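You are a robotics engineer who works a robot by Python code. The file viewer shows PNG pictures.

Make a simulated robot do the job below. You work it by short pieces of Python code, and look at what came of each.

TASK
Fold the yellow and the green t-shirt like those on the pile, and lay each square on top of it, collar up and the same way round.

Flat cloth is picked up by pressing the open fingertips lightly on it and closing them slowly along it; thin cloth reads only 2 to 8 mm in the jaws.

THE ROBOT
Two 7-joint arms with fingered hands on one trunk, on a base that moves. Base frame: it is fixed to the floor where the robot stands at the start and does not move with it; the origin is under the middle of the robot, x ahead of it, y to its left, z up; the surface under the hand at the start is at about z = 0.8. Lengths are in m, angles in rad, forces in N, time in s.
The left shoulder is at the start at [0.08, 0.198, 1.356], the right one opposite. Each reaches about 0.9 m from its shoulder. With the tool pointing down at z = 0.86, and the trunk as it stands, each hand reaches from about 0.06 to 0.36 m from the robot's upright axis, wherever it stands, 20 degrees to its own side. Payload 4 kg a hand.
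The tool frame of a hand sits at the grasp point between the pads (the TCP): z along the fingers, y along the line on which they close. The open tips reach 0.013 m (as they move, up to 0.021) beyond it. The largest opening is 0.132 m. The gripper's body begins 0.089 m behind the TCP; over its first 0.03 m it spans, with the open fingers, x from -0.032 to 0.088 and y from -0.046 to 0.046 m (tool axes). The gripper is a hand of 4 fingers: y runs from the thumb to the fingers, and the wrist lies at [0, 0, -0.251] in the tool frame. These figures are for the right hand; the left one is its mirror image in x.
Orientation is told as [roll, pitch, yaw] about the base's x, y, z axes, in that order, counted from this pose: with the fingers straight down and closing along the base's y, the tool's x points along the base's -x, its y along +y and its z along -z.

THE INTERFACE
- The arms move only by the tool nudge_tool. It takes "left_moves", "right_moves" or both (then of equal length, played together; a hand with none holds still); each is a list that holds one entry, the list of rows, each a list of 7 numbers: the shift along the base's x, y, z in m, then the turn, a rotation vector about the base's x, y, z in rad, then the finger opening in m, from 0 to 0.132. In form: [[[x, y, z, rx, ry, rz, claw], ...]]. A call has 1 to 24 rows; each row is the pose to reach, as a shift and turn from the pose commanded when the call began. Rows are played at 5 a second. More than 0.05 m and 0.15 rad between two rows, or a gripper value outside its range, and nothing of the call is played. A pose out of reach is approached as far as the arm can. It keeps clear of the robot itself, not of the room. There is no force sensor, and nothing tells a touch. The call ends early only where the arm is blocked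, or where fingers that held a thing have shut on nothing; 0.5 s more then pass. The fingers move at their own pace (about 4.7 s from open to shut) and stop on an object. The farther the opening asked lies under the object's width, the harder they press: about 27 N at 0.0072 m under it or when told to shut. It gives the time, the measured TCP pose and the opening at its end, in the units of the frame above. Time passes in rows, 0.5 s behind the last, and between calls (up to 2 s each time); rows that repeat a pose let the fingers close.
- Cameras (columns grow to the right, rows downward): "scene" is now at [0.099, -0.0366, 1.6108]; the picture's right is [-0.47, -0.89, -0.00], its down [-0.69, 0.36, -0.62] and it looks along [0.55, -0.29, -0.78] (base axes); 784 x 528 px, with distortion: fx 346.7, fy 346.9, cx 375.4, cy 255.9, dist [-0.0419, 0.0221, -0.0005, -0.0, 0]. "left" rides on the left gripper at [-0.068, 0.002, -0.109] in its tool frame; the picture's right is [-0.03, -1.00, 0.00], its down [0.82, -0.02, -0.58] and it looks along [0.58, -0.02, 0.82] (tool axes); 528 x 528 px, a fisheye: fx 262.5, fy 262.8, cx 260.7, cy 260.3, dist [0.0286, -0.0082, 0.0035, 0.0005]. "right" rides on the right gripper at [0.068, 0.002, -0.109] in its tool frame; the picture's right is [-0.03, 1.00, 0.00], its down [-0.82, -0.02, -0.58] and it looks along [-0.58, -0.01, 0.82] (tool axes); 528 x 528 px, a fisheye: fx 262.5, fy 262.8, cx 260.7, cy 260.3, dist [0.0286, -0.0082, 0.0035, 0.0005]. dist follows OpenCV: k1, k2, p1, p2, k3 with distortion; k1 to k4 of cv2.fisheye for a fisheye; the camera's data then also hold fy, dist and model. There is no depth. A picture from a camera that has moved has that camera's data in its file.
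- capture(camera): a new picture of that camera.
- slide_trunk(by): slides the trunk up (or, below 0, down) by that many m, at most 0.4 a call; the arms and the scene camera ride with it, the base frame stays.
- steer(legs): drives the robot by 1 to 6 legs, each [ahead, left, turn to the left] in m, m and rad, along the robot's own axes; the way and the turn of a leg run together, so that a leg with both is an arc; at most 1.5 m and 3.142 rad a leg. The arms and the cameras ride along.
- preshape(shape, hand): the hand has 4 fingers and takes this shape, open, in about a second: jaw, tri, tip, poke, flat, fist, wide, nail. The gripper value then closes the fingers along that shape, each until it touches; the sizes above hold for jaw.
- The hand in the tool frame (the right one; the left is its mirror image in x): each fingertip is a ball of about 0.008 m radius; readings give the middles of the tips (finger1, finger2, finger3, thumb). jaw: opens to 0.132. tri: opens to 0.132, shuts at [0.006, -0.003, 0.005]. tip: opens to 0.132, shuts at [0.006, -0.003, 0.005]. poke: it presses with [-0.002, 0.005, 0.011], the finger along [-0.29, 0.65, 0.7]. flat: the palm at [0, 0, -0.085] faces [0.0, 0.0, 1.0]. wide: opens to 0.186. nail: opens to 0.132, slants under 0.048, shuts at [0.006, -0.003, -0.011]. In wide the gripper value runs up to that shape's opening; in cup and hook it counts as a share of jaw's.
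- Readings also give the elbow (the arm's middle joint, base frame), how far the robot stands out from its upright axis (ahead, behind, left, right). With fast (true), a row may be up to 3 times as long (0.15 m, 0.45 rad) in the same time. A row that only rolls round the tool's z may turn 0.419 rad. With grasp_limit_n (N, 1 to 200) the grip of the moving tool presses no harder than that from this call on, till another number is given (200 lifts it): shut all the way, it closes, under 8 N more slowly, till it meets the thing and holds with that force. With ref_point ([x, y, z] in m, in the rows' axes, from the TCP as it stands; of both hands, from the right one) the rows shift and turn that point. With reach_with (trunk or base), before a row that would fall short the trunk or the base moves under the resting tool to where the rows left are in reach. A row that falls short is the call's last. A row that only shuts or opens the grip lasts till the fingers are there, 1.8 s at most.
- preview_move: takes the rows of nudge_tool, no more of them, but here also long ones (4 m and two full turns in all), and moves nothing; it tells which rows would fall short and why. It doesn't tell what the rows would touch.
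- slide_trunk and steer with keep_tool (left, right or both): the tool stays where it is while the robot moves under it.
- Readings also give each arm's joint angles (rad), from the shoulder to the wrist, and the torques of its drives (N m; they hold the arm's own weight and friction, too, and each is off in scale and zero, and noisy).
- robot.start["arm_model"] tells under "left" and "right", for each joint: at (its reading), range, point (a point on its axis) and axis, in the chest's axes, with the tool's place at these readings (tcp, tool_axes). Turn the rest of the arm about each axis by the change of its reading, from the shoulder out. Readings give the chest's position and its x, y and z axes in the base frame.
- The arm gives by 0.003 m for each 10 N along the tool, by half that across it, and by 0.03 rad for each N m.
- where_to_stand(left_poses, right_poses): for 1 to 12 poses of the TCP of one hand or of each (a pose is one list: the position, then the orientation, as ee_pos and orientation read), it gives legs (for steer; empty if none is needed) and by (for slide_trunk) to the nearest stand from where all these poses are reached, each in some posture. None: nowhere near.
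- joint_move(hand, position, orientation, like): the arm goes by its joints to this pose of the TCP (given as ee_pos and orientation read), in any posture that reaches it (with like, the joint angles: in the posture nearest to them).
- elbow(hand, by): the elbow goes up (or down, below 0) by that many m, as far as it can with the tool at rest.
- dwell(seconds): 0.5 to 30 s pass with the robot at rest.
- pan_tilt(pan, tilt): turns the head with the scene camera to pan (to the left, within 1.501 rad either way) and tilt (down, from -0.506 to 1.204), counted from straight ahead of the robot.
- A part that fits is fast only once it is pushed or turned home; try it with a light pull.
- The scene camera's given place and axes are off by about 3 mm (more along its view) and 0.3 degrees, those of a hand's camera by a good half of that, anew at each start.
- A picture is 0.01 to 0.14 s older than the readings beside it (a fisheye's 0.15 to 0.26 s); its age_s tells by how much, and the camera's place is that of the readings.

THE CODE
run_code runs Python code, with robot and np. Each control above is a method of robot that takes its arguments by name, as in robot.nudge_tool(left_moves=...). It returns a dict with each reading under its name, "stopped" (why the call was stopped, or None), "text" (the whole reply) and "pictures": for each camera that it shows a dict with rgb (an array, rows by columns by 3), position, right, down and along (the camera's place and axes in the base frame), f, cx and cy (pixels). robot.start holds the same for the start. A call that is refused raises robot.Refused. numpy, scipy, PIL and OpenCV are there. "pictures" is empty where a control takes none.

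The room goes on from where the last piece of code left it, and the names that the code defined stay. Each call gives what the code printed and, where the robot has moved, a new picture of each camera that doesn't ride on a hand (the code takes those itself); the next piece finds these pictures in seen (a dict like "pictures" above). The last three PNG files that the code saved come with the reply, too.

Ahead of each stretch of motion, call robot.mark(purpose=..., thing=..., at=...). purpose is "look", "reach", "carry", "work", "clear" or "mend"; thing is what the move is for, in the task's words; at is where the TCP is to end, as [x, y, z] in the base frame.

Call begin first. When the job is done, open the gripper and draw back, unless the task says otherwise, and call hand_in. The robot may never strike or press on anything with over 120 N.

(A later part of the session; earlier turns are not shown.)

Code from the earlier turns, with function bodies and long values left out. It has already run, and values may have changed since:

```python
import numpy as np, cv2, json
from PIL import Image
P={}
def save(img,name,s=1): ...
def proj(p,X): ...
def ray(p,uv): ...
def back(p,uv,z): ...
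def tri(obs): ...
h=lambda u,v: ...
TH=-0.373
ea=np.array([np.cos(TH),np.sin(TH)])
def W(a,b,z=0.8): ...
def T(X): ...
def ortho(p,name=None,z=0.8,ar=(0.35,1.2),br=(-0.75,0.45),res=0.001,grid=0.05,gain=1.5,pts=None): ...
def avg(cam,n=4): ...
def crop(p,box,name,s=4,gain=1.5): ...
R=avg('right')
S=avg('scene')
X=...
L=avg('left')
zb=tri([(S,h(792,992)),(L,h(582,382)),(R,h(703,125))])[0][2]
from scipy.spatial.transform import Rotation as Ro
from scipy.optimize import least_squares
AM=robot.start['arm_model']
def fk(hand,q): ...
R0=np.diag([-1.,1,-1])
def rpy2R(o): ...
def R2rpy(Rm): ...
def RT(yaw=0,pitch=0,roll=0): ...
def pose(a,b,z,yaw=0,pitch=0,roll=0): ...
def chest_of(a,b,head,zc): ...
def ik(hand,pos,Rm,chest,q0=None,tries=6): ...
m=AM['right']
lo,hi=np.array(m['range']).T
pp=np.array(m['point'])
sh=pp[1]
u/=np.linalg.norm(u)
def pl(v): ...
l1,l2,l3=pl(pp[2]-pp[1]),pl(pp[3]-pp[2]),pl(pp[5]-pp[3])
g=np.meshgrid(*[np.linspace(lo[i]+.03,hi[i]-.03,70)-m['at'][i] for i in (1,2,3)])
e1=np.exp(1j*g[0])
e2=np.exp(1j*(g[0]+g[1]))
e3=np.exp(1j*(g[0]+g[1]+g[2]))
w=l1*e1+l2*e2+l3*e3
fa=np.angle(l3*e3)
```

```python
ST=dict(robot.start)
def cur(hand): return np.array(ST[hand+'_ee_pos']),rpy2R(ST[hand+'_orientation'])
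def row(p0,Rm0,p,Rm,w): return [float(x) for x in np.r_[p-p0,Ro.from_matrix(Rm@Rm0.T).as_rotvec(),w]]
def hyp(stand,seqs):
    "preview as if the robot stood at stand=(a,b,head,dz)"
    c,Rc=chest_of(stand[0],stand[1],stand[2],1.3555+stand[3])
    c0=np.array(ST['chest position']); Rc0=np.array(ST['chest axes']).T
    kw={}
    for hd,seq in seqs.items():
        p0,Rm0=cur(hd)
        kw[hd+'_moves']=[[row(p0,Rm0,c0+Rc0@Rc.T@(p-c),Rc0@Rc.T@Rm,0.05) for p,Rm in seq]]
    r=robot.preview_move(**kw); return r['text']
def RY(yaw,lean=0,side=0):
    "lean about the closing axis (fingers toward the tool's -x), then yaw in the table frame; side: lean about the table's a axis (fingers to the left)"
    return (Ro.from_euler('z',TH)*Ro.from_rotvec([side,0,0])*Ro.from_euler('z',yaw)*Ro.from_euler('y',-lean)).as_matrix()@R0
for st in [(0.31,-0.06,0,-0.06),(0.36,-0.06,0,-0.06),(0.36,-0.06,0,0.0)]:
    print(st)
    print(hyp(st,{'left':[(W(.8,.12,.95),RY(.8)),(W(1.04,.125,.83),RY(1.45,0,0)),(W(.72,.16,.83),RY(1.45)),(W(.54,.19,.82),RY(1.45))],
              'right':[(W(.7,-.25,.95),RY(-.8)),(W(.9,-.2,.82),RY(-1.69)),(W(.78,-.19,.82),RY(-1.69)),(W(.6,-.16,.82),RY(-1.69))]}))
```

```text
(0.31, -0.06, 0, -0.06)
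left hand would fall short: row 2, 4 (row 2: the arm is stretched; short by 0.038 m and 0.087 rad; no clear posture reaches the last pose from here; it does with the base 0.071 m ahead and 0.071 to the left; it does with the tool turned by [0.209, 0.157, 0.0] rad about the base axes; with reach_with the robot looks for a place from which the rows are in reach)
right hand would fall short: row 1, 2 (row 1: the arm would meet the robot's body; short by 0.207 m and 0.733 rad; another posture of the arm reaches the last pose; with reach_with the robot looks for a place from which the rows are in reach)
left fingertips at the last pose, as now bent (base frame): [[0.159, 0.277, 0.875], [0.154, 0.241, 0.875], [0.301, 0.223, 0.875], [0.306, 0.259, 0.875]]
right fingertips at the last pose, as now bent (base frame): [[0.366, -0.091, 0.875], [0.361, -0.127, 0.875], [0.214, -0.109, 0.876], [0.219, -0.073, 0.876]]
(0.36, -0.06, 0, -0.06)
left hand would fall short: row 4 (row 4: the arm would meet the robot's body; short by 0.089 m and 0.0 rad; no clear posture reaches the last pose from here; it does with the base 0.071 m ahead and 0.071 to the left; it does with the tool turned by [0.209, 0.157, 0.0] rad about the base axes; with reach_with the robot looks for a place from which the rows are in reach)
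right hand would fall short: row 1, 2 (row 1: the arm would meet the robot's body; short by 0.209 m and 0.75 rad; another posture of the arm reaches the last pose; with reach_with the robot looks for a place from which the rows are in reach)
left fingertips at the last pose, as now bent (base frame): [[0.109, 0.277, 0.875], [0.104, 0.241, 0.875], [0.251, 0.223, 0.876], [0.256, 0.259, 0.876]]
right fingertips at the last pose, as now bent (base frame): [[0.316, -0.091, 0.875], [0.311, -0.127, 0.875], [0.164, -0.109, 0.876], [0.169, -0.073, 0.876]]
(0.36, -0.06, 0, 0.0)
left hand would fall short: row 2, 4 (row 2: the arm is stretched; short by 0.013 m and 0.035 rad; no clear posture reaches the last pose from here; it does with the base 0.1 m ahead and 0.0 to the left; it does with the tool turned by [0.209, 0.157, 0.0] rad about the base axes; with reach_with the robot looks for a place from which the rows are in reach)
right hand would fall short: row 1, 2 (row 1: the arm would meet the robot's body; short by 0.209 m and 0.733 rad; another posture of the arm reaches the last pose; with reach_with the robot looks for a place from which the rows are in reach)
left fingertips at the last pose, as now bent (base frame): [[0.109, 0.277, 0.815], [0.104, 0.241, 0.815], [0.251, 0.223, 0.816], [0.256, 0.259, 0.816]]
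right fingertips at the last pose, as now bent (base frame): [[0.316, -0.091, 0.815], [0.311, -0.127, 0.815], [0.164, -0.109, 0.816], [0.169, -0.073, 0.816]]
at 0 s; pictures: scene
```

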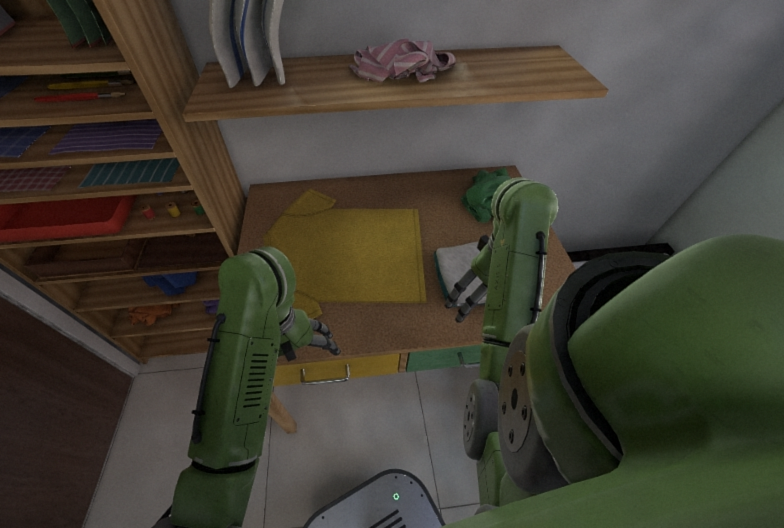

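```python
def upd(r):
    global ST
    for k,v in r.items():
        if k not in('pictures',): ST[k]=v
    return r
def show(r=None):
    s='t=%.1f stop=%s '%(ST['clock'],ST['stopped'])
    x,y,hd=ST['robot x, y, heading']; s+='base a,b,head=%s chest z=%.3f\n'%(np.round([*T([x,y,0])[:2],hd-TH],3),ST['chest position'][2])
    for h_ in('left','right'):
        s+=' %s tcp=%s rpy=%s w=%.4f elbow=%s\n   q=%s tau=%s\n'%(h_,np.round(T(ST[h_+'_ee_pos']),4),np.round(np.array(ST[h_+'_orientation'])-[0,0,TH],3),ST[h_+'_width'],np.round(T(ST[h_+'_elbow']),3),ST[h_+'_joint angles'],ST[h_+'_joint torques'])
    print(s)
def leg_to(a,b,head):
    x,y,hd=ST['robot x, y, heading']; d=W(a,b)[:2]-[x,y]; th=TH+head-hd
    c,s=np.cos(-hd-th/2),np.sin(-hd-th/2); v=np.array([c*d[0]-s*d[1],s*d[0]+c*d[1]])/np.sinc(th/2/np.pi)
    return [float(v[0]),float(v[1]),float(th)]
lg=leg_to(0.23,-0.03,0);print(lg)
robot.mark(purpose='reach',thing='yellow t-shirt',at=[float(v) for v in W(0.62,-0.045,1.0)])
r=upd(robot.steer(legs=[lg]));show()
robot.mark(purpose='look',thing='yellow t-shirt and the pile',at=ST['left_ee_pos'])
r=upd(robot.pan_tilt(pan=-0.1,tilt=1.0));show()
S=avg('scene');L=avg('left');R=avg('right')
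ortho(S,'o1.png');save(L['rgb'],'left.png',2);save(R['rgb'],'right.png',2)
```

```text
[0.22172680961222047, -0.07387289269278756, -0.372]
t=2.5 stop=None base a,b,head=[ 0.223 -0.031 -0.007] chest z=1.355
 left tcp=[ 0.6155 -0.0524  0.9985] rpy=[ 0.002  0.002 -0.006] w=0.1320 elbow=[0.374 0.116 1.157]
   q=[-0.606, -0.513, 1.562, 0.951, 2.021, 2.667, -2.087] tau=[0.41, 8.56, 14.94, 5.65, 0.02, -0.06, 0.03]
 right tcp=[ 0.5599 -0.4469  0.9986] rpy=[ 0.002  0.002 -0.006] w=0.1320 elbow=[ 0.34  -0.261  1.139]
   q=[0.696, -0.674, 1.517, 1.218, 1.847, 2.861, -0.421] tau=[1.48, 8.63, 9.54, 4.36, 0.25, 0.11, 0.01]

t=3.8 stop=None base a,b,head=[ 0.223 -0.031 -0.007] chest z=1.355
 left tcp=[ 0.6152 -0.0521  0.9986] rpy=[ 0.002  0.002 -0.006] w=0.1320 elbow=[0.374 0.116 1.157]
   q=[-0.604, -0.511, 1.56, 0.951, 2.021, 2.667, -2.087] tau=[0.22, 8.75, 14.85, 5.69, 0.05, -0.03, 0.0]
 right tcp=[ 0.5596 -0.4467  0.9987] rpy=[ 0.002  0.002 -0.006] w=0.1320 elbow=[ 0.34  -0.261  1.139]
   q=[0.696, -0.672, 1.515, 1.218, 1.847, 2.861, -0.421] tau=[0.58, 8.42, 9.77, 4.58, 0.2, 0.19, -0.02]
at 4 s; pictures: scene, o1.png, left.png, right.png
```

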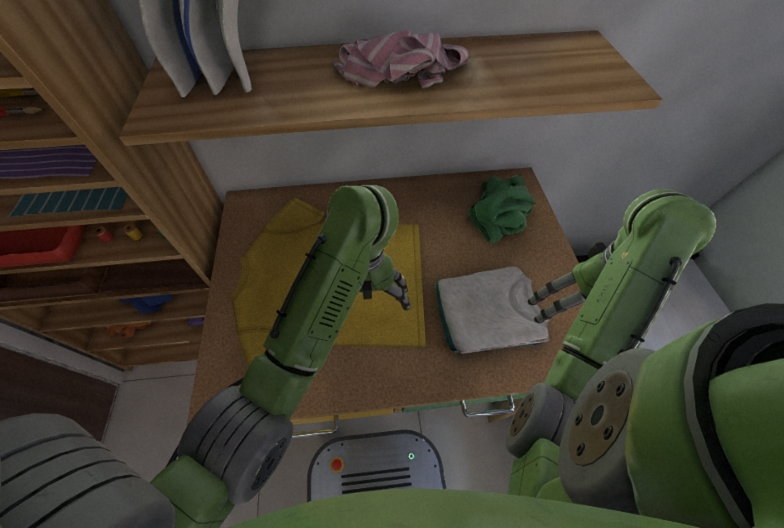

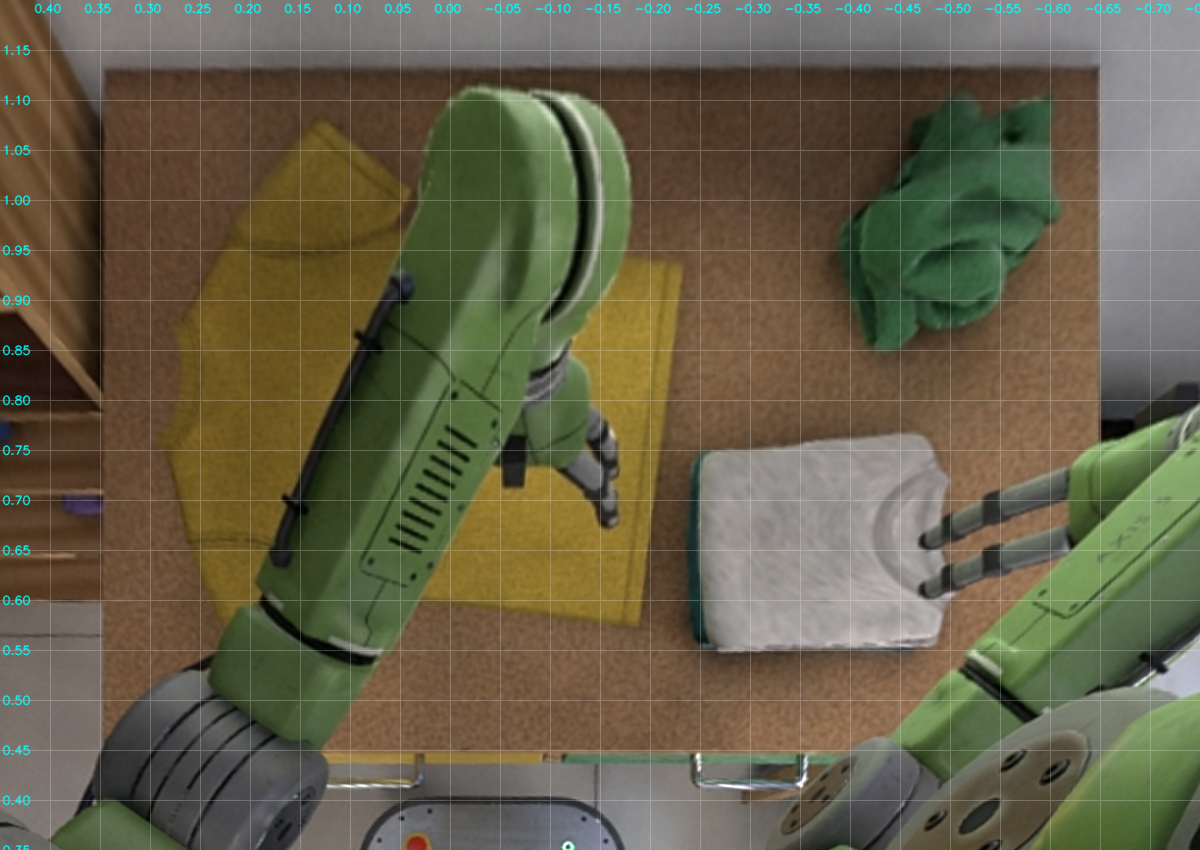

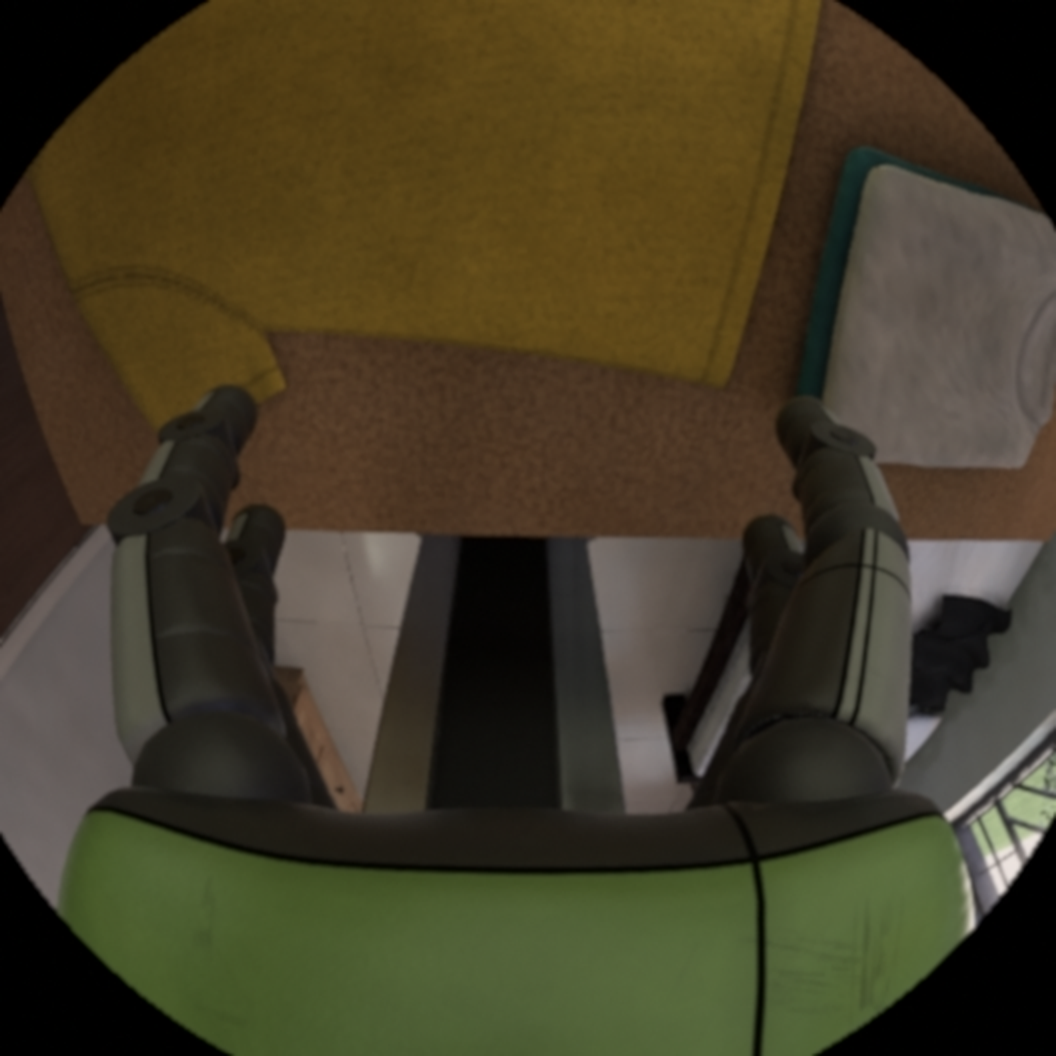

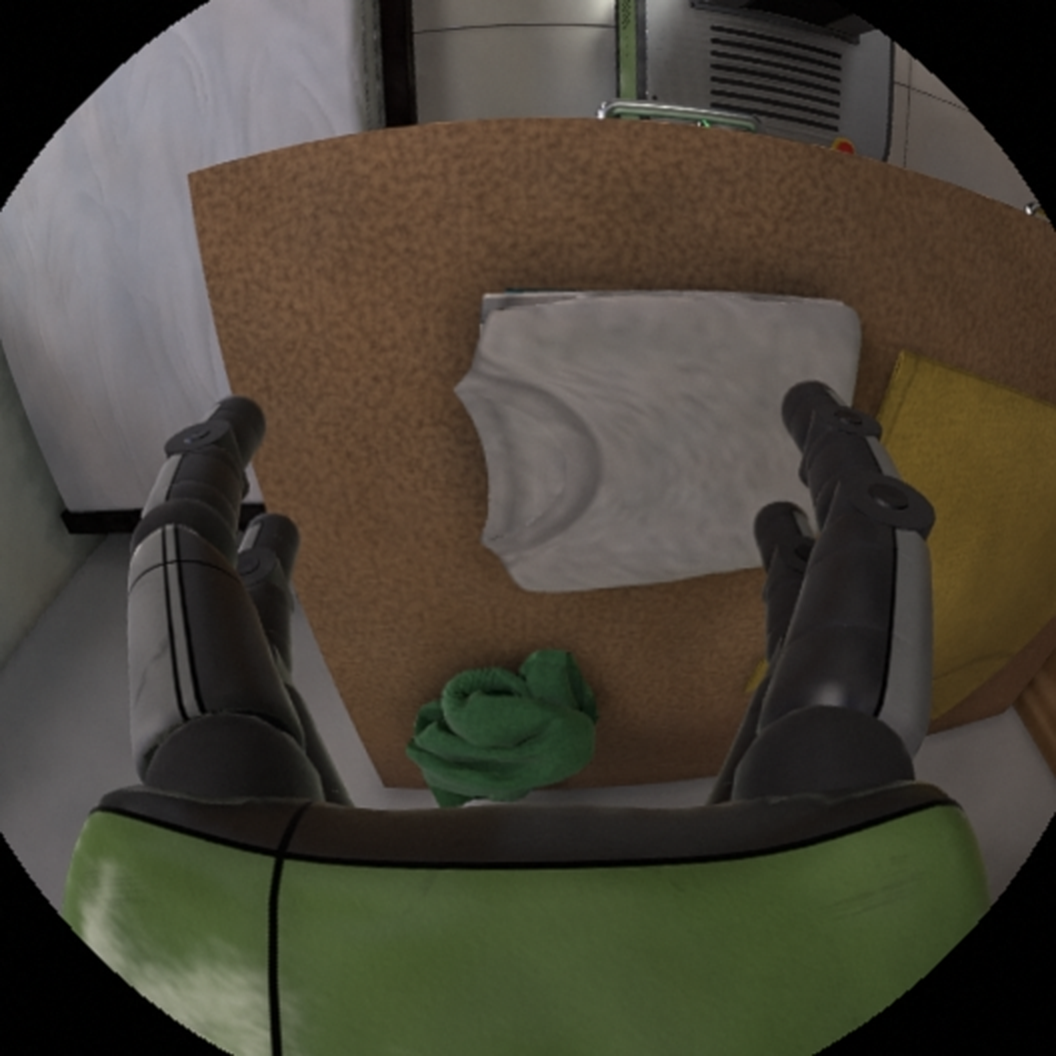

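```python
S0,L0,R0_=P['scene'],P['left'],P['right']
S1,L1,R1=S,L,R
def sweep(p,q,ar,br,zs,sig=6):
    out=[]
    for z in zs:
        ims=[]
        for c in(p,q):
            g=ortho(c,z=z,ar=ar,br=br,grid=0,gain=1).astype(np.float32).mean(2)
            g=cv2.GaussianBlur(g,(0,0),1.2)-cv2.GaussianBlur(g,(0,0),sig); ims.append((g-g.mean())/g.std())
        m=cv2.matchTemplate(ims[0],ims[1][6:-6,6:-6].copy(),cv2.TM_CCOEFF_NORMED)
        i=np.unravel_index(m.argmax(),m.shape)
        out.append((round(z,3),round(float(m[6,6]),2),round(float(m.max()),2),(int(i[0]-6),int(i[1]-6))))
    return out
zs=np.arange(0.792,0.811,0.002)
print(sweep(L1,R0_,(0.47,0.56),(-0.22,-0.1),zs))
print(sweep(L1,L0,(0.46,0.55),(-0.1,0.05),zs))
print(sweep(R1,R0_,(0.46,0.54),(-0.5,-0.25),zs))
print(sweep(R1,L1,(0.46,0.54),(-0.33,-0.2),zs))
print('neck1',T(tri([(R1,h(456,389)),(R0_,h(143,427))])[0]))
print('pile c',T(tri([(R1,h(856,312)),(R0_,h(488,457)),(L1,h(825,400))])[0]))
print('top sweep',sweep(R1,R0_,(0.6,0.72),(-0.36,-0.28),np.arange(0.815,0.85,0.003),10))
ortho(R1,'o1.png',z=0.83,ar=(0.5,0.82),br=(-0.55,-0.17),res=0.0004,grid=0.02)
ortho(S1,'o2.png',z=0.83,ar=(0.5,0.82),br=(-0.55,-0.17),res=0.0004,grid=0.02)
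ortho(L1,'o3.png',z=0.802,ar=(0.45,0.85),br=(-0.4,0.35),res=0.0006,grid=0.02,gain=2);
```

```text
[(np.float64(0.792), -0.02, 0.88, (5, 2)), (np.float64(0.794), 0.38, 0.89, (3, 1)), (np.float64(0.796), 0.75, 0.88, (1, -1)), (np.float64(0.798), 0.54, 0.88, (-1, -2)), (np.float64(0.8), 0.06, 0.86, (-3, -4)), (np.float64(0.802), -0.11, 0.88, (-4, -5)), (np.float64(0.804), -0.05, 0.86, (-6, -6)), (np.float64(0.806), -0.0, 0.39, (-6, -6)), (np.float64(0.808), -0.0, 0.06, (-5, 6)), (np.float64(0.81), 0.0, 0.05, (-6, 5))]
[(np.float64(0.792), -0.1, 0.85, (6, -6)), (np.float64(0.794), -0.16, 0.91, (4, -6)), (np.float64(0.796), -0.06, 0.92, (3, -4)), (np.float64(0.798), 0.32, 0.93, (1, -3)), (np.float64(0.8), 0.7, 0.92, (0, -2)), (np.float64(0.802), 0.64, 0.92, (-2, 0)), (np.float64(0.804), 0.21, 0.93, (-4, 1)), (np.float64(0.806), -0.1, 0.92, (-5, 2)), (np.float64(0.808), -0.15, 0.85, (-6, 4)), (np.float64(0.81), -0.09, 0.5, (-6, 5))]
[(np.float64(0.792), -0.15, 0.92, (3, -5)), (np.float64(0.794), -0.11, 0.9, (2, -4)), (np.float64(0.796), 0.07, 0.93, (2, -3)), (np.float64(0.798), 0.4, 0.92, (1, -2)), (np.float64(0.8), 0.75, 0.92, (1, -1)), (np.float64(0.802), 0.94, 0.94, (0, 0)), (np.float64(0.804), 0.85, 0.92, (-1, 1)), (np.float64(0.806), 0.53, 0.94, (-1, 2)), (np.float64(0.808), 0.18, 0.93, (-2, 3)), (np.float64(0.81), -0.05, 0.92, (-2, 4))]
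[(np.float64(0.792), 0.01, 0.14, (-2, -6)), (np.float64(0.794), 0.04, 0.13, (-1, -4)), (np.float64(0.796), 0.09, 0.11, (0, -2)), (np.float64(0.798), 0.08, 0.1, (2, 1)), (np.float64(0.8), -0.02, 0.09, (3, 3)), (np.float64(0.802), -0.08, 0.08, (5, 5)), (np.float64(0.804), -0.09, 0.05, (6, 6)), (np.float64(0.806), -0.07, 0.05, (6, -4)), (np.float64(0.808), -0.06, 0.05, (6, -2)), (np.float64(0.81), -0.07, 0.04, (6, 1))]
neck1 [ 0.59388881 -0.48483459  0.83317921]
pile c [ 0.55857655 -0.24787777  0.81260027]
top sweep [(np.float64(0.815), -0.08, 0.04, (-6, 6)), (np.float64(0.818), -0.02, 0.16, (6, -6)), (np.float64(0.821), 0.0, 0.25, (6, -6)), (np.float64(0.824), 0.01, 0.29, (6, -5)), (np.float64(0.827), 0.05, 0.31, (6, -4)), (np.float64(0.83), 0.12, 0.31, (5, -2)), (np.float64(0.833), 0.21, 0.32, (4, -1)), (np.float64(0.836), 0.26, 0.31, (3, 0)), (np.float64(0.839), 0.24, 0.28, (2, 2)), (np.float64(0.842), 0.16, 0.23, (1, 3)), (np.float64(0.845), 0.07, 0.19, (0, 5)), (np.float64(0.848), 0.01, 0.19, (0, 6))]
at 4 s; pictures: o1.png, o2.png, o3.png
```

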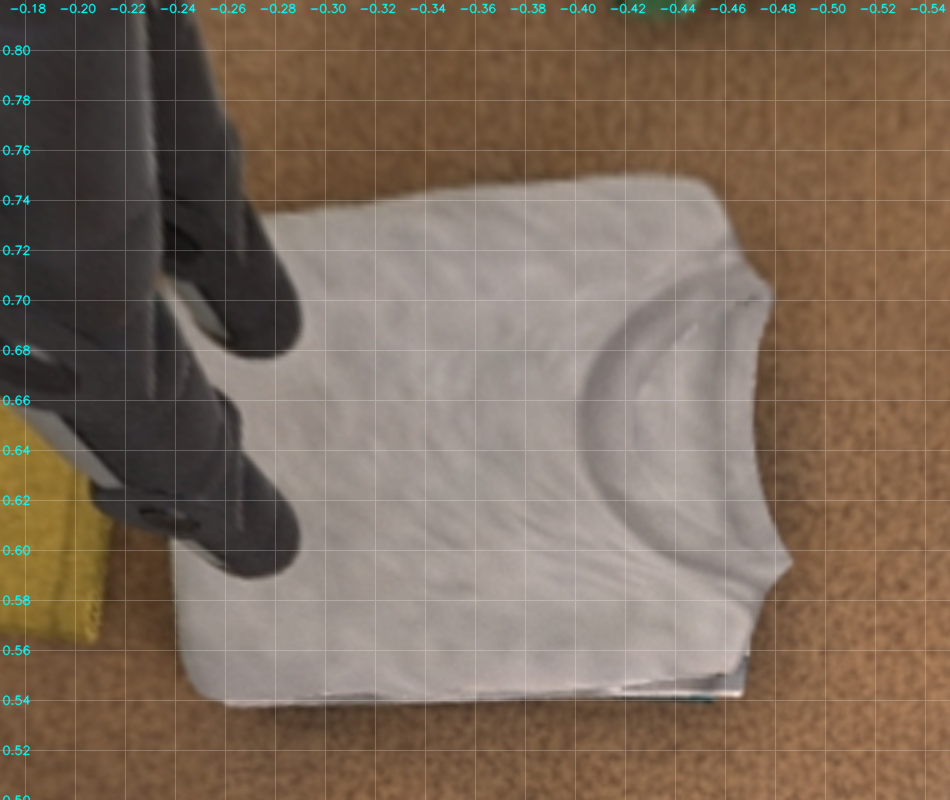

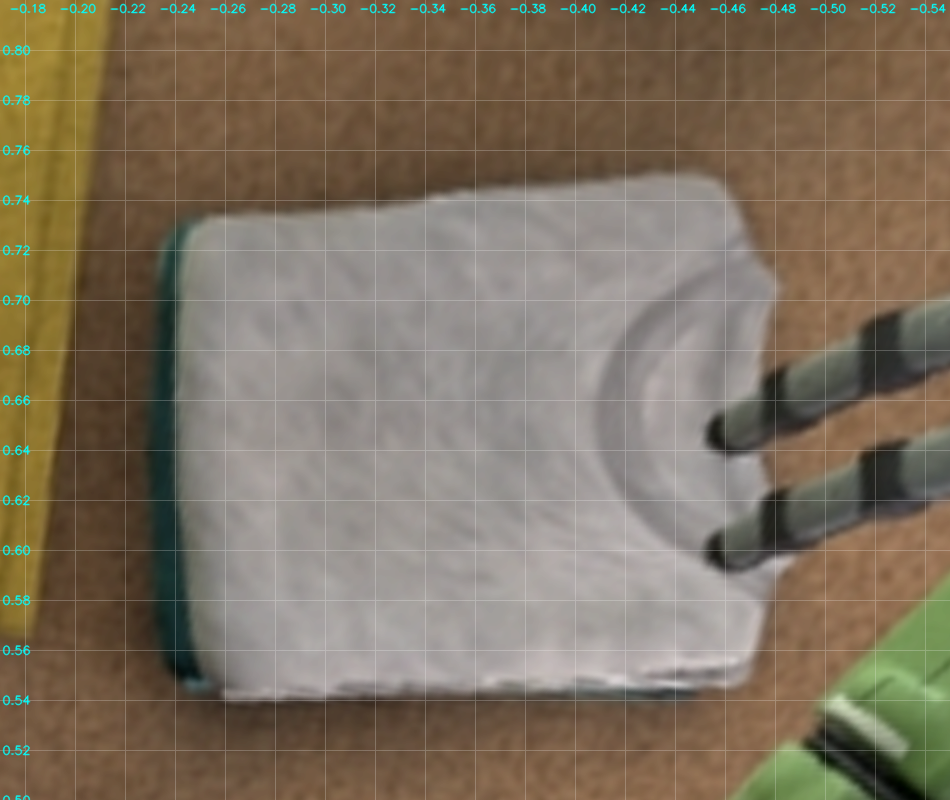

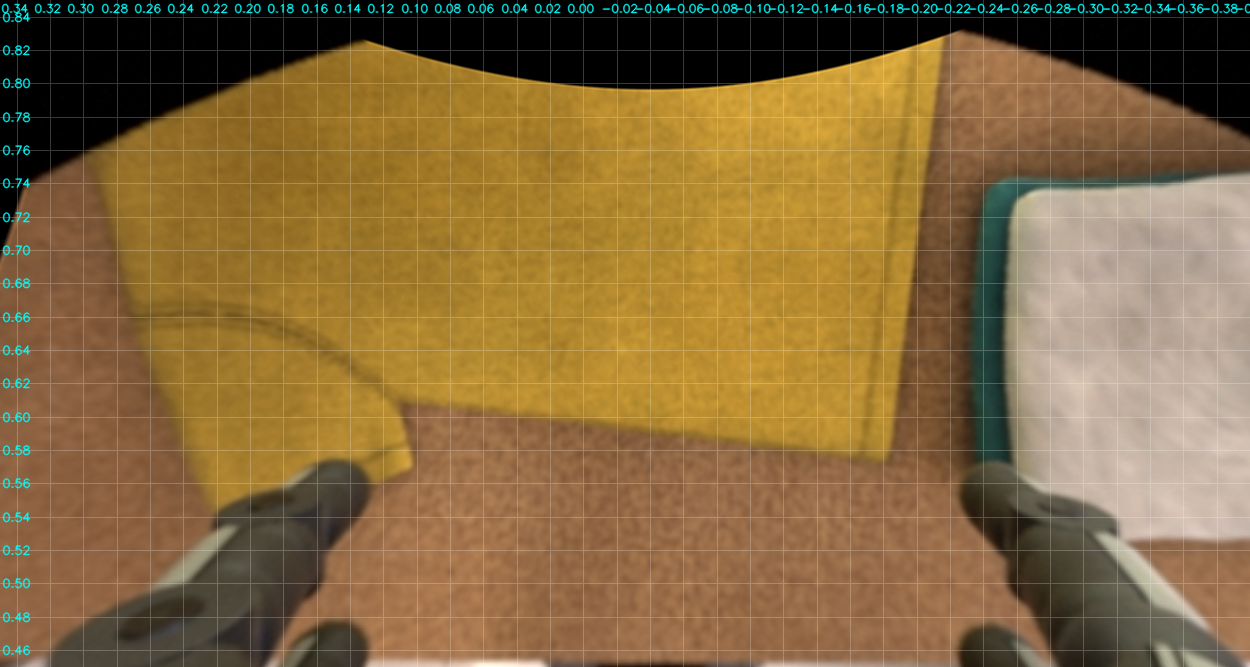

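```python
from scipy.spatial.transform import Slerp, RotationSpline
from scipy.interpolate import PchipInterpolator, CubicSpline
CMD={hd:[*cur(hd),0.132] for hd in('left','right')}
def sync(hd): CMD[hd][0],CMD[hd][1]=cur(hd)
def path(hd,wps,n,ts=None,ease=True,start=None):
    "wps: list of (pos,R,w) after the present commanded pose; n rows"
    al=[tuple(start or CMD[hd])]+list(wps)
    ps=np.array([x[0] for x in al]); Rs=Ro.from_matrix([x[1] for x in al]); ws=np.array([x[2] for x in al])
    if ts is None:
        d=np.linalg.norm(np.diff(ps,axis=0),axis=1)+0.15*(Rs[1:]*Rs[:-1].inv()).magnitude()+1e-4
        ts=np.r_[0,np.cumsum(d)]
    else: ts=np.r_[0,ts]
    ts=ts/ts[-1]; s=np.arange(1,n+1)/n
    if ease: s=0.5*s+0.5*(0.5-0.5*np.cos(np.pi*s))
    s=np.clip(s,0,1)
    pp=PchipInterpolator(ts,T(ps))(s); pp=W(pp[:,0],pp[:,1],pp[:,2])
    return list(zip(pp,Slerp(ts,Rs)(s).as_matrix(),np.interp(s,ts,ws)))
def mkrows(seqs):
    return {hd+'_moves':[[row(CMD[hd][0],CMD[hd][1],p,Rm,float(np.clip(w,0,0.132))) for p,Rm,w in seq]] for hd,seq in seqs.items()}
def steps(hd,seq):
    al=[tuple(CMD[hd])]+list(seq)
    return round(max(np.linalg.norm(a[0]-b[0]) for a,b in zip(al,al[1:])),3),round(max(Ro.from_matrix(a[1]@b[1].T).magnitude() for a,b in zip(al,al[1:])),3)
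def prev(**seqs):
    n=len(next(iter(seqs.values())))
    if n>24:
        idx=np.unique(np.round(np.linspace(0,n-1,24)).astype(int)); s2={k:[v[i] for i in idx] for k,v in seqs.items()}
    else: s2=seqs
    t=robot.preview_move(**mkrows(s2))['text']
    print({hd:steps(hd,s) for hd,s in seqs.items()},'\n'.join(l for l in t.split('\n') if 'fingertips' not in l))
    return 'short' not in t
def go(kw=None,**seqs):
    n=len(next(iter(seqs.values()))); k=int(np.ceil(n/24)); cuts=np.round(np.linspace(0,n,k+1)).astype(int)
    for i0,i1 in zip(cuts,cuts[1:]):
        part={hd:s[i0:i1] for hd,s in seqs.items()}
        r=upd(robot.nudge_tool(**mkrows(part),**(kw or {})))
        bad=r['stopped'] is not None
        for hd,s in part.items():
            CMD[hd]=[np.array(s[-1][0]),np.array(s[-1][1]),float(s[-1][2])]
            e=cur(hd)[0]-CMD[hd][0]
            if np.linalg.norm(e)>0.012: bad=True; print(hd,'off by',np.round(T(e),4))
        if bad:
            print('STOPPED',r['text'])
            for hd in part: sync(hd)
            return False
    return True
def mark(purpose,thing,p): robot.mark(purpose=purpose,thing=thing,at=[float(v) for v in p])
def tips(hd):
    p,Rm=cur(hd); return T(p+np.array(ST[hd+'_fingertips'])@Rm.T)
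O=np.array([0.7565,-0.2085]); U=np.array([0.118,0.993]); V=np.array([0.993,-0.118])
def unit(v): v=np.array(v,float); return v/np.linalg.norm(v)
def yaw_of(d): return np.arctan2(d[1],d[0])+np.pi/2   # thumb toward d
w0=0.045; half=(w0+0.016)/2
dL=unit([0.90,0.43]); cL=np.array([dL[1],-dL[0]])
gL=np.array([0.521,0.203])+0.029*cL+(0.007+half)*dL
dR=V; gR=np.array([0.575,-0.187])+0.029*U+(0.007+half)*V
print(gL,gR,yaw_of(dL),yaw_of(dR))
sl=path('left',[(W(0.59,0.1,0.95),RY(1.2),w0),(W(*gL,0.86),RY(yaw_of(dL)),w0)],20)
sr=path('right',[(W(0.60,-0.25,0.945),RY(0.95),w0),(W(*gR,0.86),RY(yaw_of(dR)),w0)],20)
prev(left=sl,right=sr)
prev(left=sl+[(W(*gL,0.81),RY(yaw_of(dL)),w0),(W(.7,.17,0.95),RY(1.45),w0),(W(.85,.14,0.83),RY(.9),w0)],right=sr+[(W(*gR,0.81),RY(yaw_of(dR)),w0),(W(.66,-.17,0.87),RY(1.45),w0),(W(.72,-.18,0.83),RY(1.45),w0)])
```

```text
[0.56733831 0.19299947] [ 0.6156595 -0.162628 ] 2.0165086394235323 1.4525191537126092
{'left': (np.float64(0.018), 0.135), 'right': (np.float64(0.02), 0.096)} right hand would fall short: row 2, 3, 4, 5, 6, 7, 8, 9, 10, 11, 12, 13, 14, 15, 16 (row 2: the arm would meet the robot's body; short by 0.005 m and 0.017 rad; another posture of the arm reaches the last pose; with reach_with the robot looks for a place from which the rows are in reach)
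{'left': (np.float64(0.194), 0.567), 'right': (np.float64(0.075), 0.096)} right hand would fall short: row 2, 3, 4, 5, 6, 7, 8, 9, 10, 11, 12, 13, 14, 15, 16 (row 2: the arm would meet the robot's body; short by 0.005 m and 0.017 rad; another posture of the arm reaches the last pose; with reach_with the robot looks for a place from which the rows are in reach)
at 4 s; pictures: scene
```

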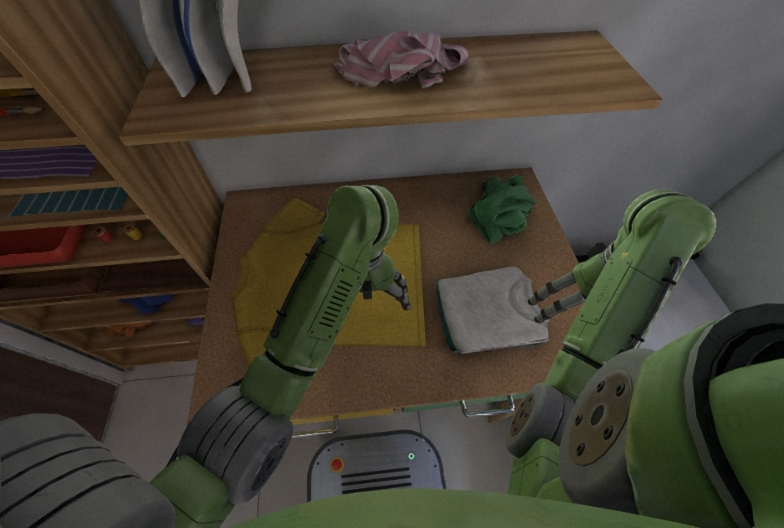

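```python
fin=(W(*gR,0.86),RY(yaw_of(dR)),w0)
c={'A':[(W(0.58,-0.42,0.93),RY(0.3),w0),(W(0.60,-0.28,0.90),RY(0.95),w0),fin],
   'B':[(W(0.64,-0.42,0.97),RY(0.3,0.15),w0),(W(0.65,-0.26,0.92),RY(0.95),w0),fin],
   'C':[(W(0.58,-0.45,0.95),RY(0.7),w0),(W(0.61,-0.28,0.91),RY(1.3),w0),fin],
   'D':[(W(0.62,-0.44,0.95),RY(0.0),w0),(W(0.63,-0.28,0.91),RY(0.7),w0),fin]}
for k,v in c.items():
    print(k); prev(left=sl,right=path('right',v,20))
```

```text
A
{'left': (np.float64(0.018), 0.135), 'right': (np.float64(0.025), 0.097)} every row is in reach
B
{'left': (np.float64(0.018), 0.135), 'right': (np.float64(0.028), 0.096)} every row is in reach
C
{'left': (np.float64(0.018), 0.135), 'right': (np.float64(0.032), 0.141)} every row is in reach
D
{'left': (np.float64(0.018), 0.135), 'right': (np.float64(0.028), 0.113)} every row is in reach
at 4 s; pictures: scene
```

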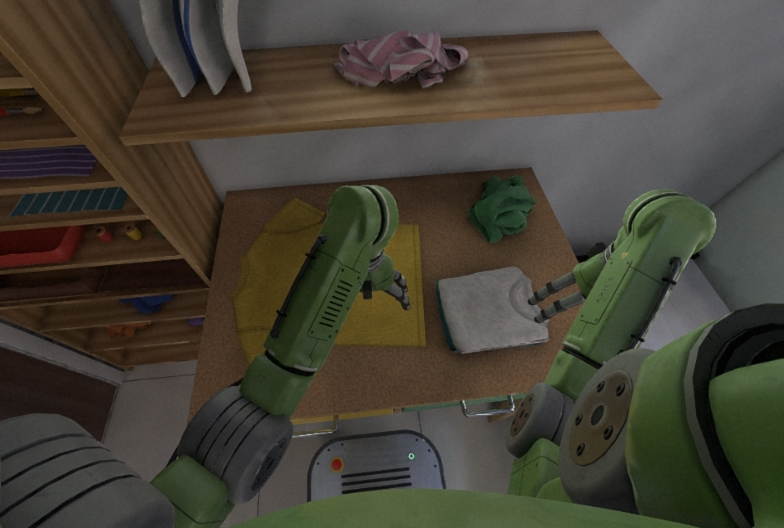

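```python
sr=path('right',c['A'],20)
mark('reach','yellow t-shirt',W(*gR,0.86))
go(left=sl,right=sr);show()
print(ST['left_fingertips'],ST['right_fingertips'])
def hands(s=1.6,name='hands.png',gain=1.4):
    global L,R
    L=avg('left',2);R=avg('right',2)
    im=np.clip(np.hstack([L['rgb'],R['rgb']]).astype(float)*gain,0,255).astype(np.uint8)
    save(im,name,s)
hands()
ortho(L,'o1.png',z=0.803,ar=(0.46,0.70),br=(0.05,0.33),res=0.0004,grid=0.02,gain=1.8,pts=tips('left'))
ortho(R,'o2.png',z=0.803,ar=(0.5,0.74),br=(-0.28,0.0),res=0.0004,grid=0.02,gain=1.5,pts=tips('right'));
```

```text
left off by [ 0.0282 -0.123   0.105 ]
right off by [-0.0236 -0.1874  0.0528]
STOPPED clock: 6.3
left_ee_pos: [0.5801, -0.1518, 0.965]
left_orientation: [-0.002, 0.004, 0.571]
left_width: 0.0502
left_shape: jaw
left_fingertips: [[-0.0191, 0.0337, 0.0047], [0.0176, 0.0328, 0.005], [0.018, -0.0328, 0.0048], [-0.0182, -0.033, 0.0058]]
left_joint angles: [-0.302, -0.826, 1.477, 1.337, 2.061, 2.625, -1.401]
left_joint torques: [0.51, 5.37, 13.24, 5.66, 0.02, -0.05, -0.08]
left_elbow: [0.351, 0.035, 1.127]
right_ee_pos: [0.4238, -0.5417, 0.9128]
right_orientation: [-0.003, 0.002, 0.286]
right_width: 0.0244
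right_shape: jaw
right_fingertips: [[0.0188, 0.002, -0.0036], [-0.0183, 0.0049, -0.0027], [-0.0181, -0.0048, -0.0023], [0.0181, -0.0083, -0.001]]
right_joint angles: [0.38, -0.731, 1.283, 1.34, 2.217, 2.416, -0.396]
right_joint torques: [0.35, 8.09, 8.79, 4.36, 0.03, 0.23, 0.06]
right_elbow: [0.204, -0.332, 1.103]
left joints allow a turn about the tool's z of: [1.745, -4.538]
right joints allow a turn about the tool's z of: [3.665, 0.0]
trunk travel left (down, up): [-0.763, 0.077]
robot x, y, heading: [0.1968, -0.1098, -0.38]
stands out: [0.44, 0.28, 0.3, 0.38]
chest position: [0.1996, -0.1162, 1.3523]
chest axes: [[0.9291, -0.3698, -0.0013], [0.3698, 0.9291, 0.001], [0.0009, -0.0014, 1.0]]
head pan, tilt: [-0.099, 1.0]
stopped in row 11 (right hand): the arm was blocked (arm near the robot's body); the commanded pose is now the measured one
t=6.3 stop=stopped in row 11 (right hand): the arm was blocked (arm near the robot's body); the commanded pose is now the measured one base a,b,head=[ 0.223 -0.031 -0.007] chest z=1.352
 left tcp=[0.5955 0.07   0.965 ] rpy=[-0.002  0.004  0.944] w=0.0502 elbow=[0.314 0.161 1.127]
   q=[-0.302, -0.826, 1.477, 1.337, 2.061, 2.625, -1.401] tau=[0.51, 5.37, 13.24, 5.66, 0.02, -0.05, -0.08]
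 right tcp=[ 0.5921 -0.35    0.9128] rpy=[-0.003  0.002  0.659] w=0.0244 elbow=[ 0.311 -0.235  1.103]
   q=[0.38, -0.731, 1.283, 1.34, 2.217, 2.416, -0.396] tau=[0.35, 8.09, 8.79, 4.36, 0.03, 0.23, 0.06]

[[-0.0191, 0.0337, 0.0047], [0.0176, 0.0328, 0.005], [0.018, -0.0328, 0.0048], [-0.0182, -0.033, 0.0058]] [[0.0188, 0.002, -0.0036], [-0.0183, 0.0049, -0.0027], [-0.0181, -0.0048, -0.0023], [0.0181, -0.0083, -0.001]]
at 7 s; pictures: scene, hands.png, o1.png, o2.png
```

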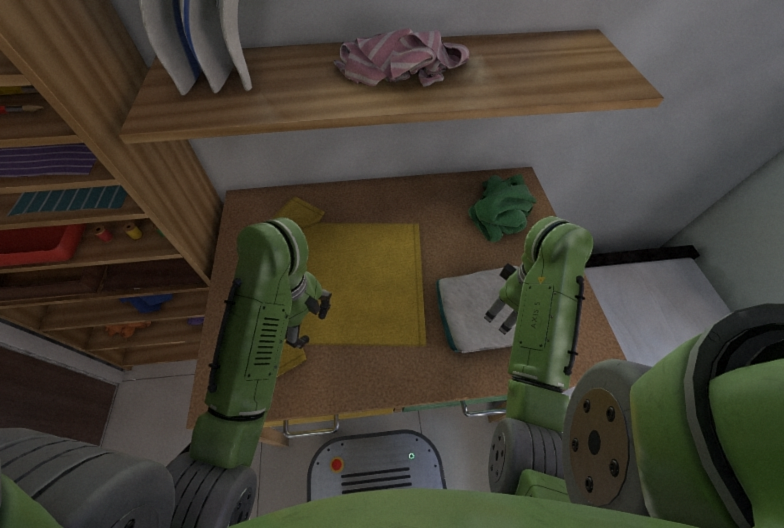

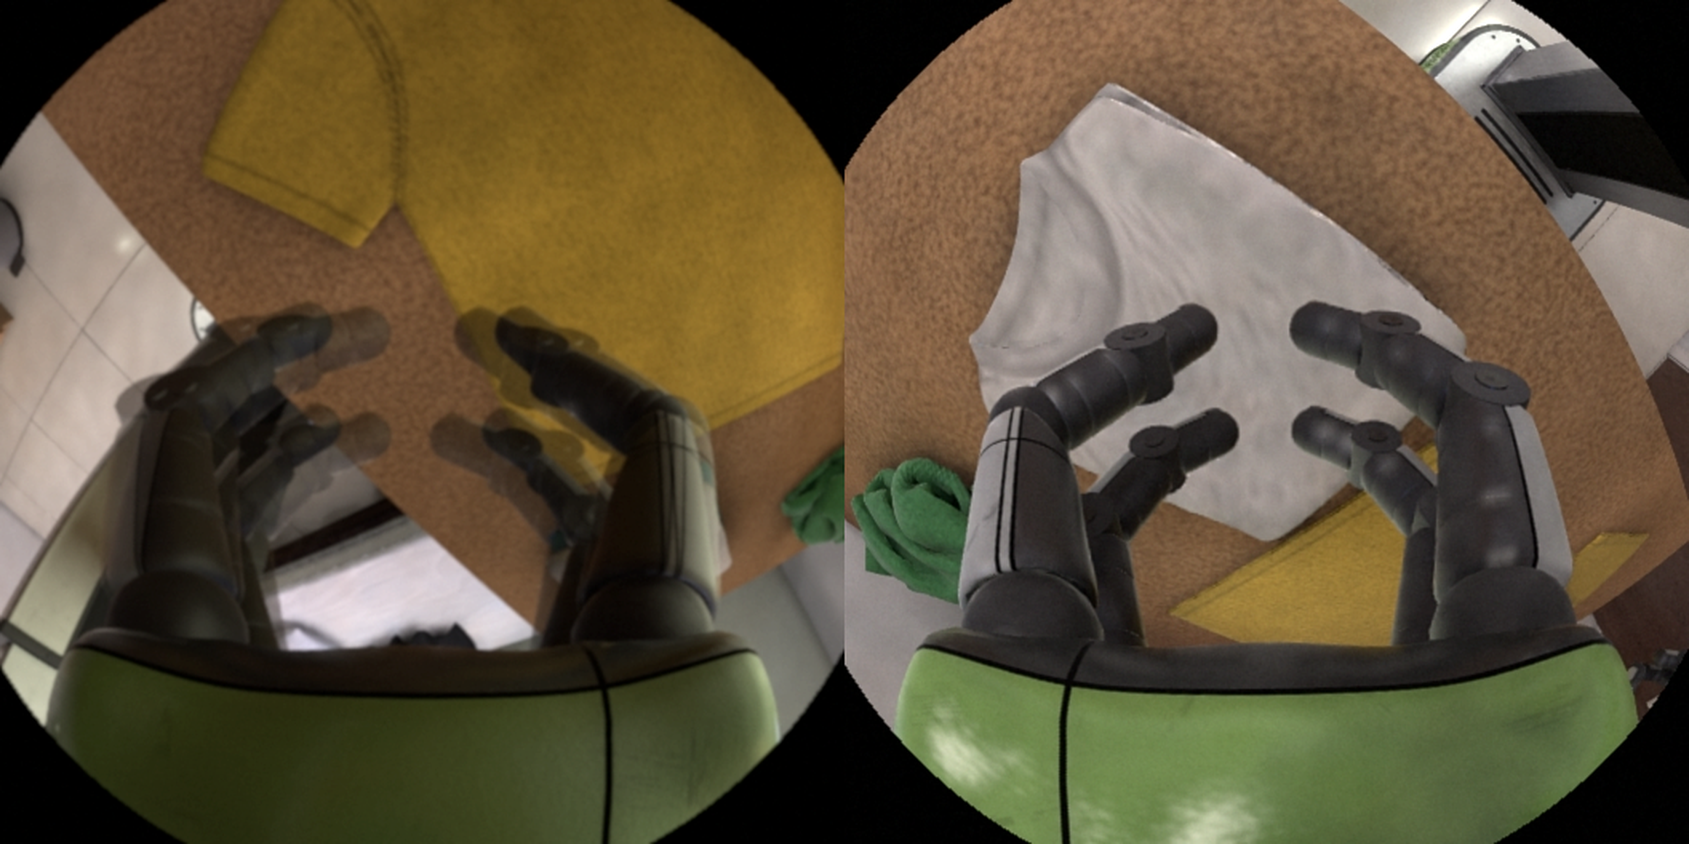

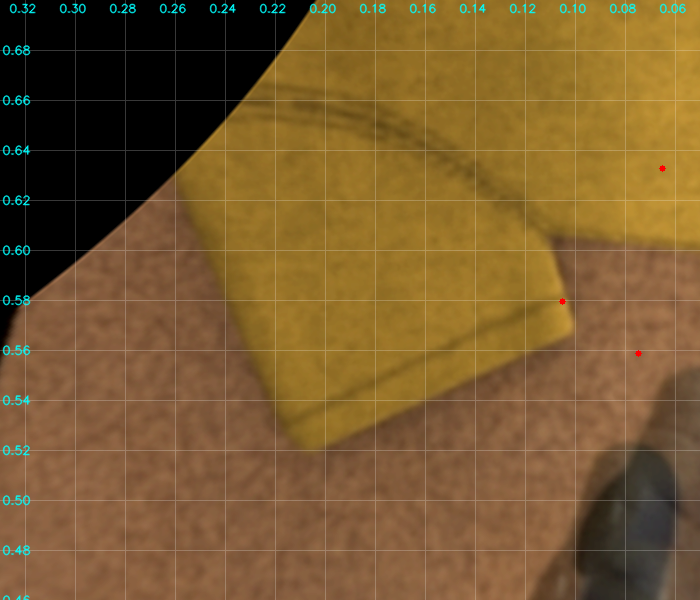

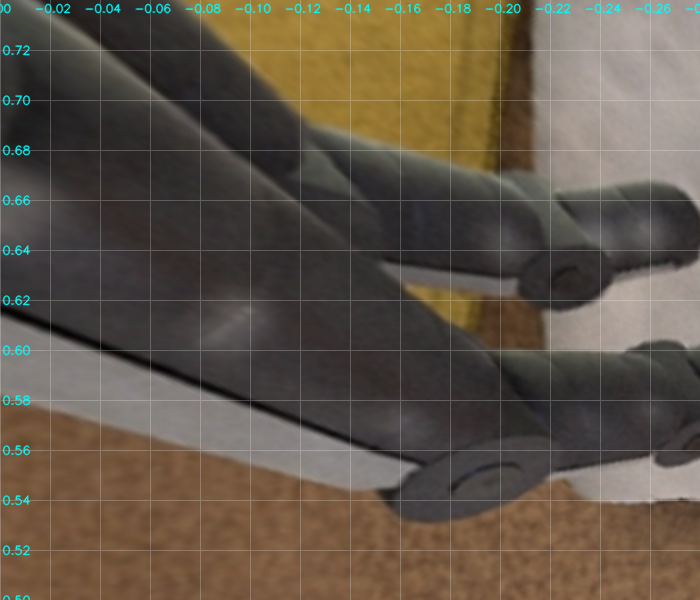

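```python
r=robot.capture(camera='right');print(r['text'])
def chest(): return np.array(ST['chest position']),np.array(ST['chest axes']).T
def armpts(hd):
    c,Rc=chest(); return T((Rc@fk(hd,ST[hd+'_joint angles'])[2].T).T+c)
for hd in('left','right'): print(np.round(fk(hd,ST[hd+'_joint angles'])[2],3))
hands()
```

```text
taken
[[ 0.078  0.199  0.1  ]
 [ 0.078  0.199  0.   ]
 [-0.039  0.235 -0.114]
 [ 0.085  0.196 -0.226]
 [ 0.184  0.166 -0.219]
 [ 0.365  0.109 -0.134]
 [ 0.366  0.109 -0.204]]
[[ 0.078 -0.196  0.1  ]
 [ 0.078 -0.196  0.   ]
 [-0.026 -0.155 -0.125]
 [ 0.085 -0.199 -0.249]
 [ 0.181 -0.238 -0.252]
 [ 0.364 -0.311 -0.186]
 [ 0.365 -0.311 -0.256]]
at 7 s; pictures: hands.png
```

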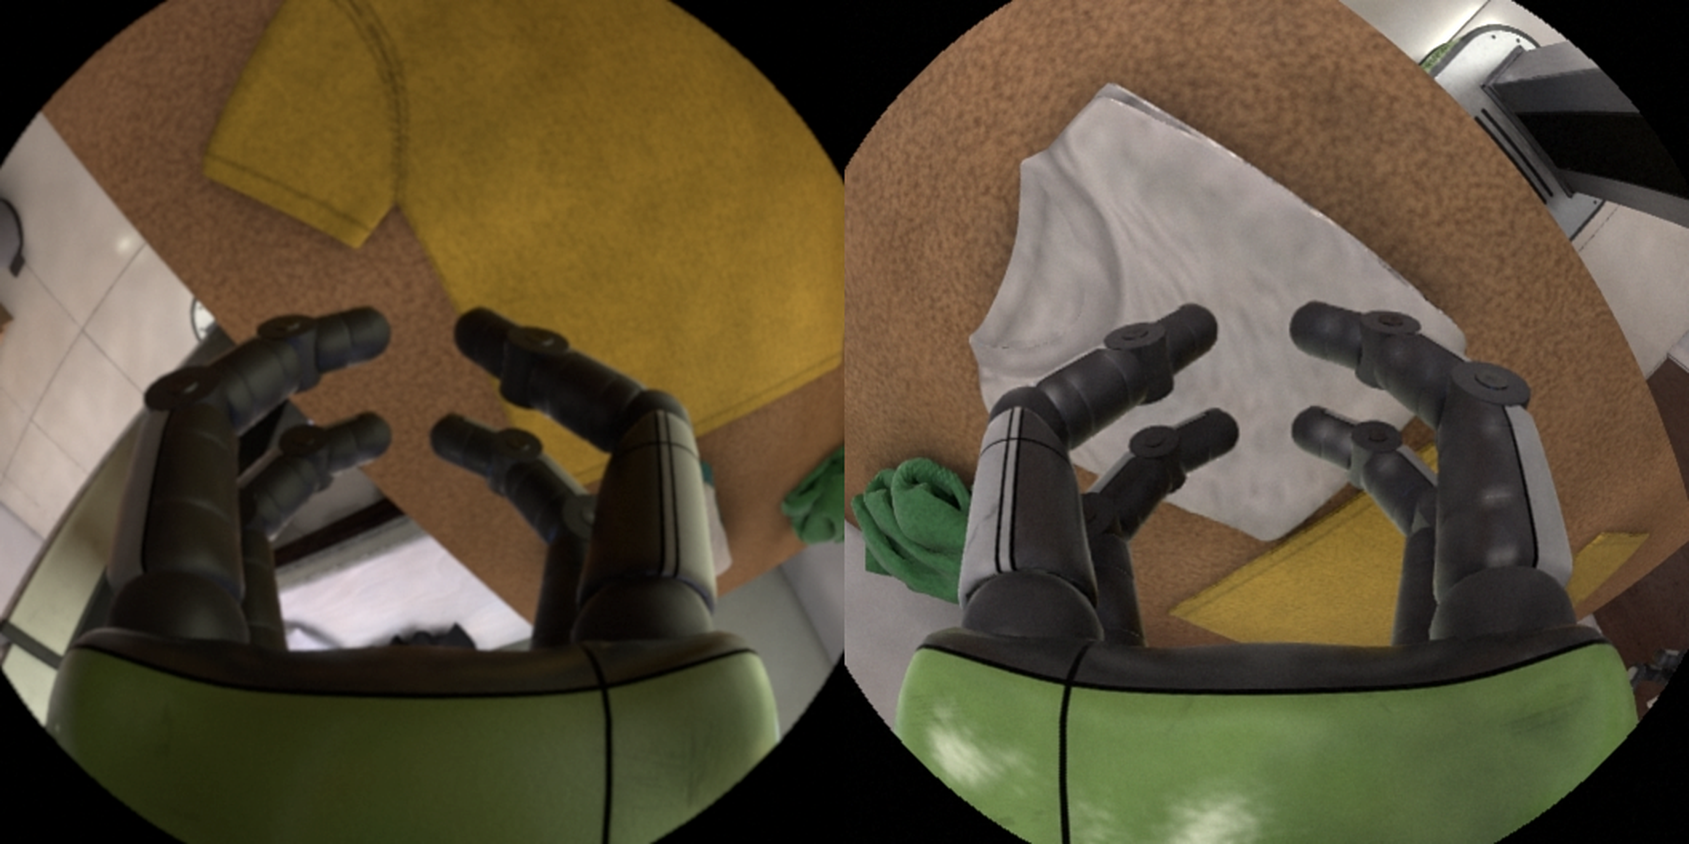

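```python
print({k:v for k,v in r.items() if k!='pictures'})
t=robot.preview_move(left_moves=[[[0,0,0,0,0,0,0.045]]],right_moves=[[[0,0,0,0,0,0,0.045]]])
print(t['text']); print(t.keys())
print([m for m in dir(robot) if not m.startswith('_')])
```

```text
{'stopped': None, 'text': 'taken', 'taken': ''}
every row is in reach
left fingertips at the last pose, as now bent (base frame): [[0.579, -0.116, 0.96], [0.549, -0.136, 0.96], [0.58, -0.185, 0.961], [0.612, -0.167, 0.96]]
right fingertips at the last pose, as now bent (base frame): [[0.398, -0.518, 0.908], [0.432, -0.508, 0.908], [0.449, -0.563, 0.908], [0.414, -0.574, 0.907]]
dict_keys(['stopped', 'text', 'every row is in reach', 'left fingertips at the last pose, as now bent (base frame)', 'right fingertips at the last pose, as now bent (base frame)', 'pictures'])
['Refused', 'start']
at 7 s; pictures: scene
```

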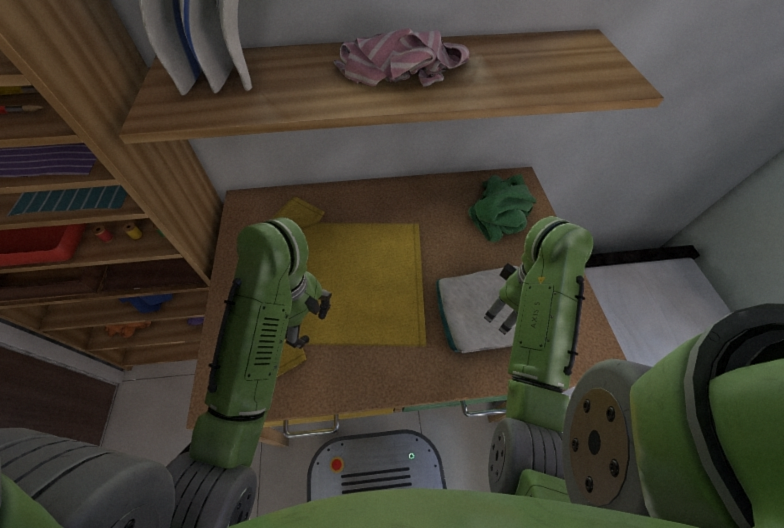

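```python
hands(1.0)
for hd in CMD: CMD[hd][2]=w0
gL=np.array([0.518,0.205])+0.029*cL+(0.007+half)*dL
sl=path('left',[(W(*gL,0.86),RY(yaw_of(dL)),w0)],12)
sr=path('right',[(W(0.635,-0.26,0.895),RY(1.05),w0),(W(*gR,0.86),RY(yaw_of(dR)),w0)],12)
prev(left=sl,right=sr)
t=robot.preview_move(left_moves=[[[0,0,0,0,0,0,0.1]]]);print(t['text'])
```

```text
{'left': (np.float64(0.018), 0.114), 'right': (np.float64(0.021), 0.085)} every row is in reach
every row is in reach
left fingertips at the last pose, as now bent (base frame): [[0.579, -0.116, 0.96], [0.549, -0.136, 0.96], [0.58, -0.185, 0.961], [0.612, -0.167, 0.96]]
at 7 s; pictures: scene, hands.png
```

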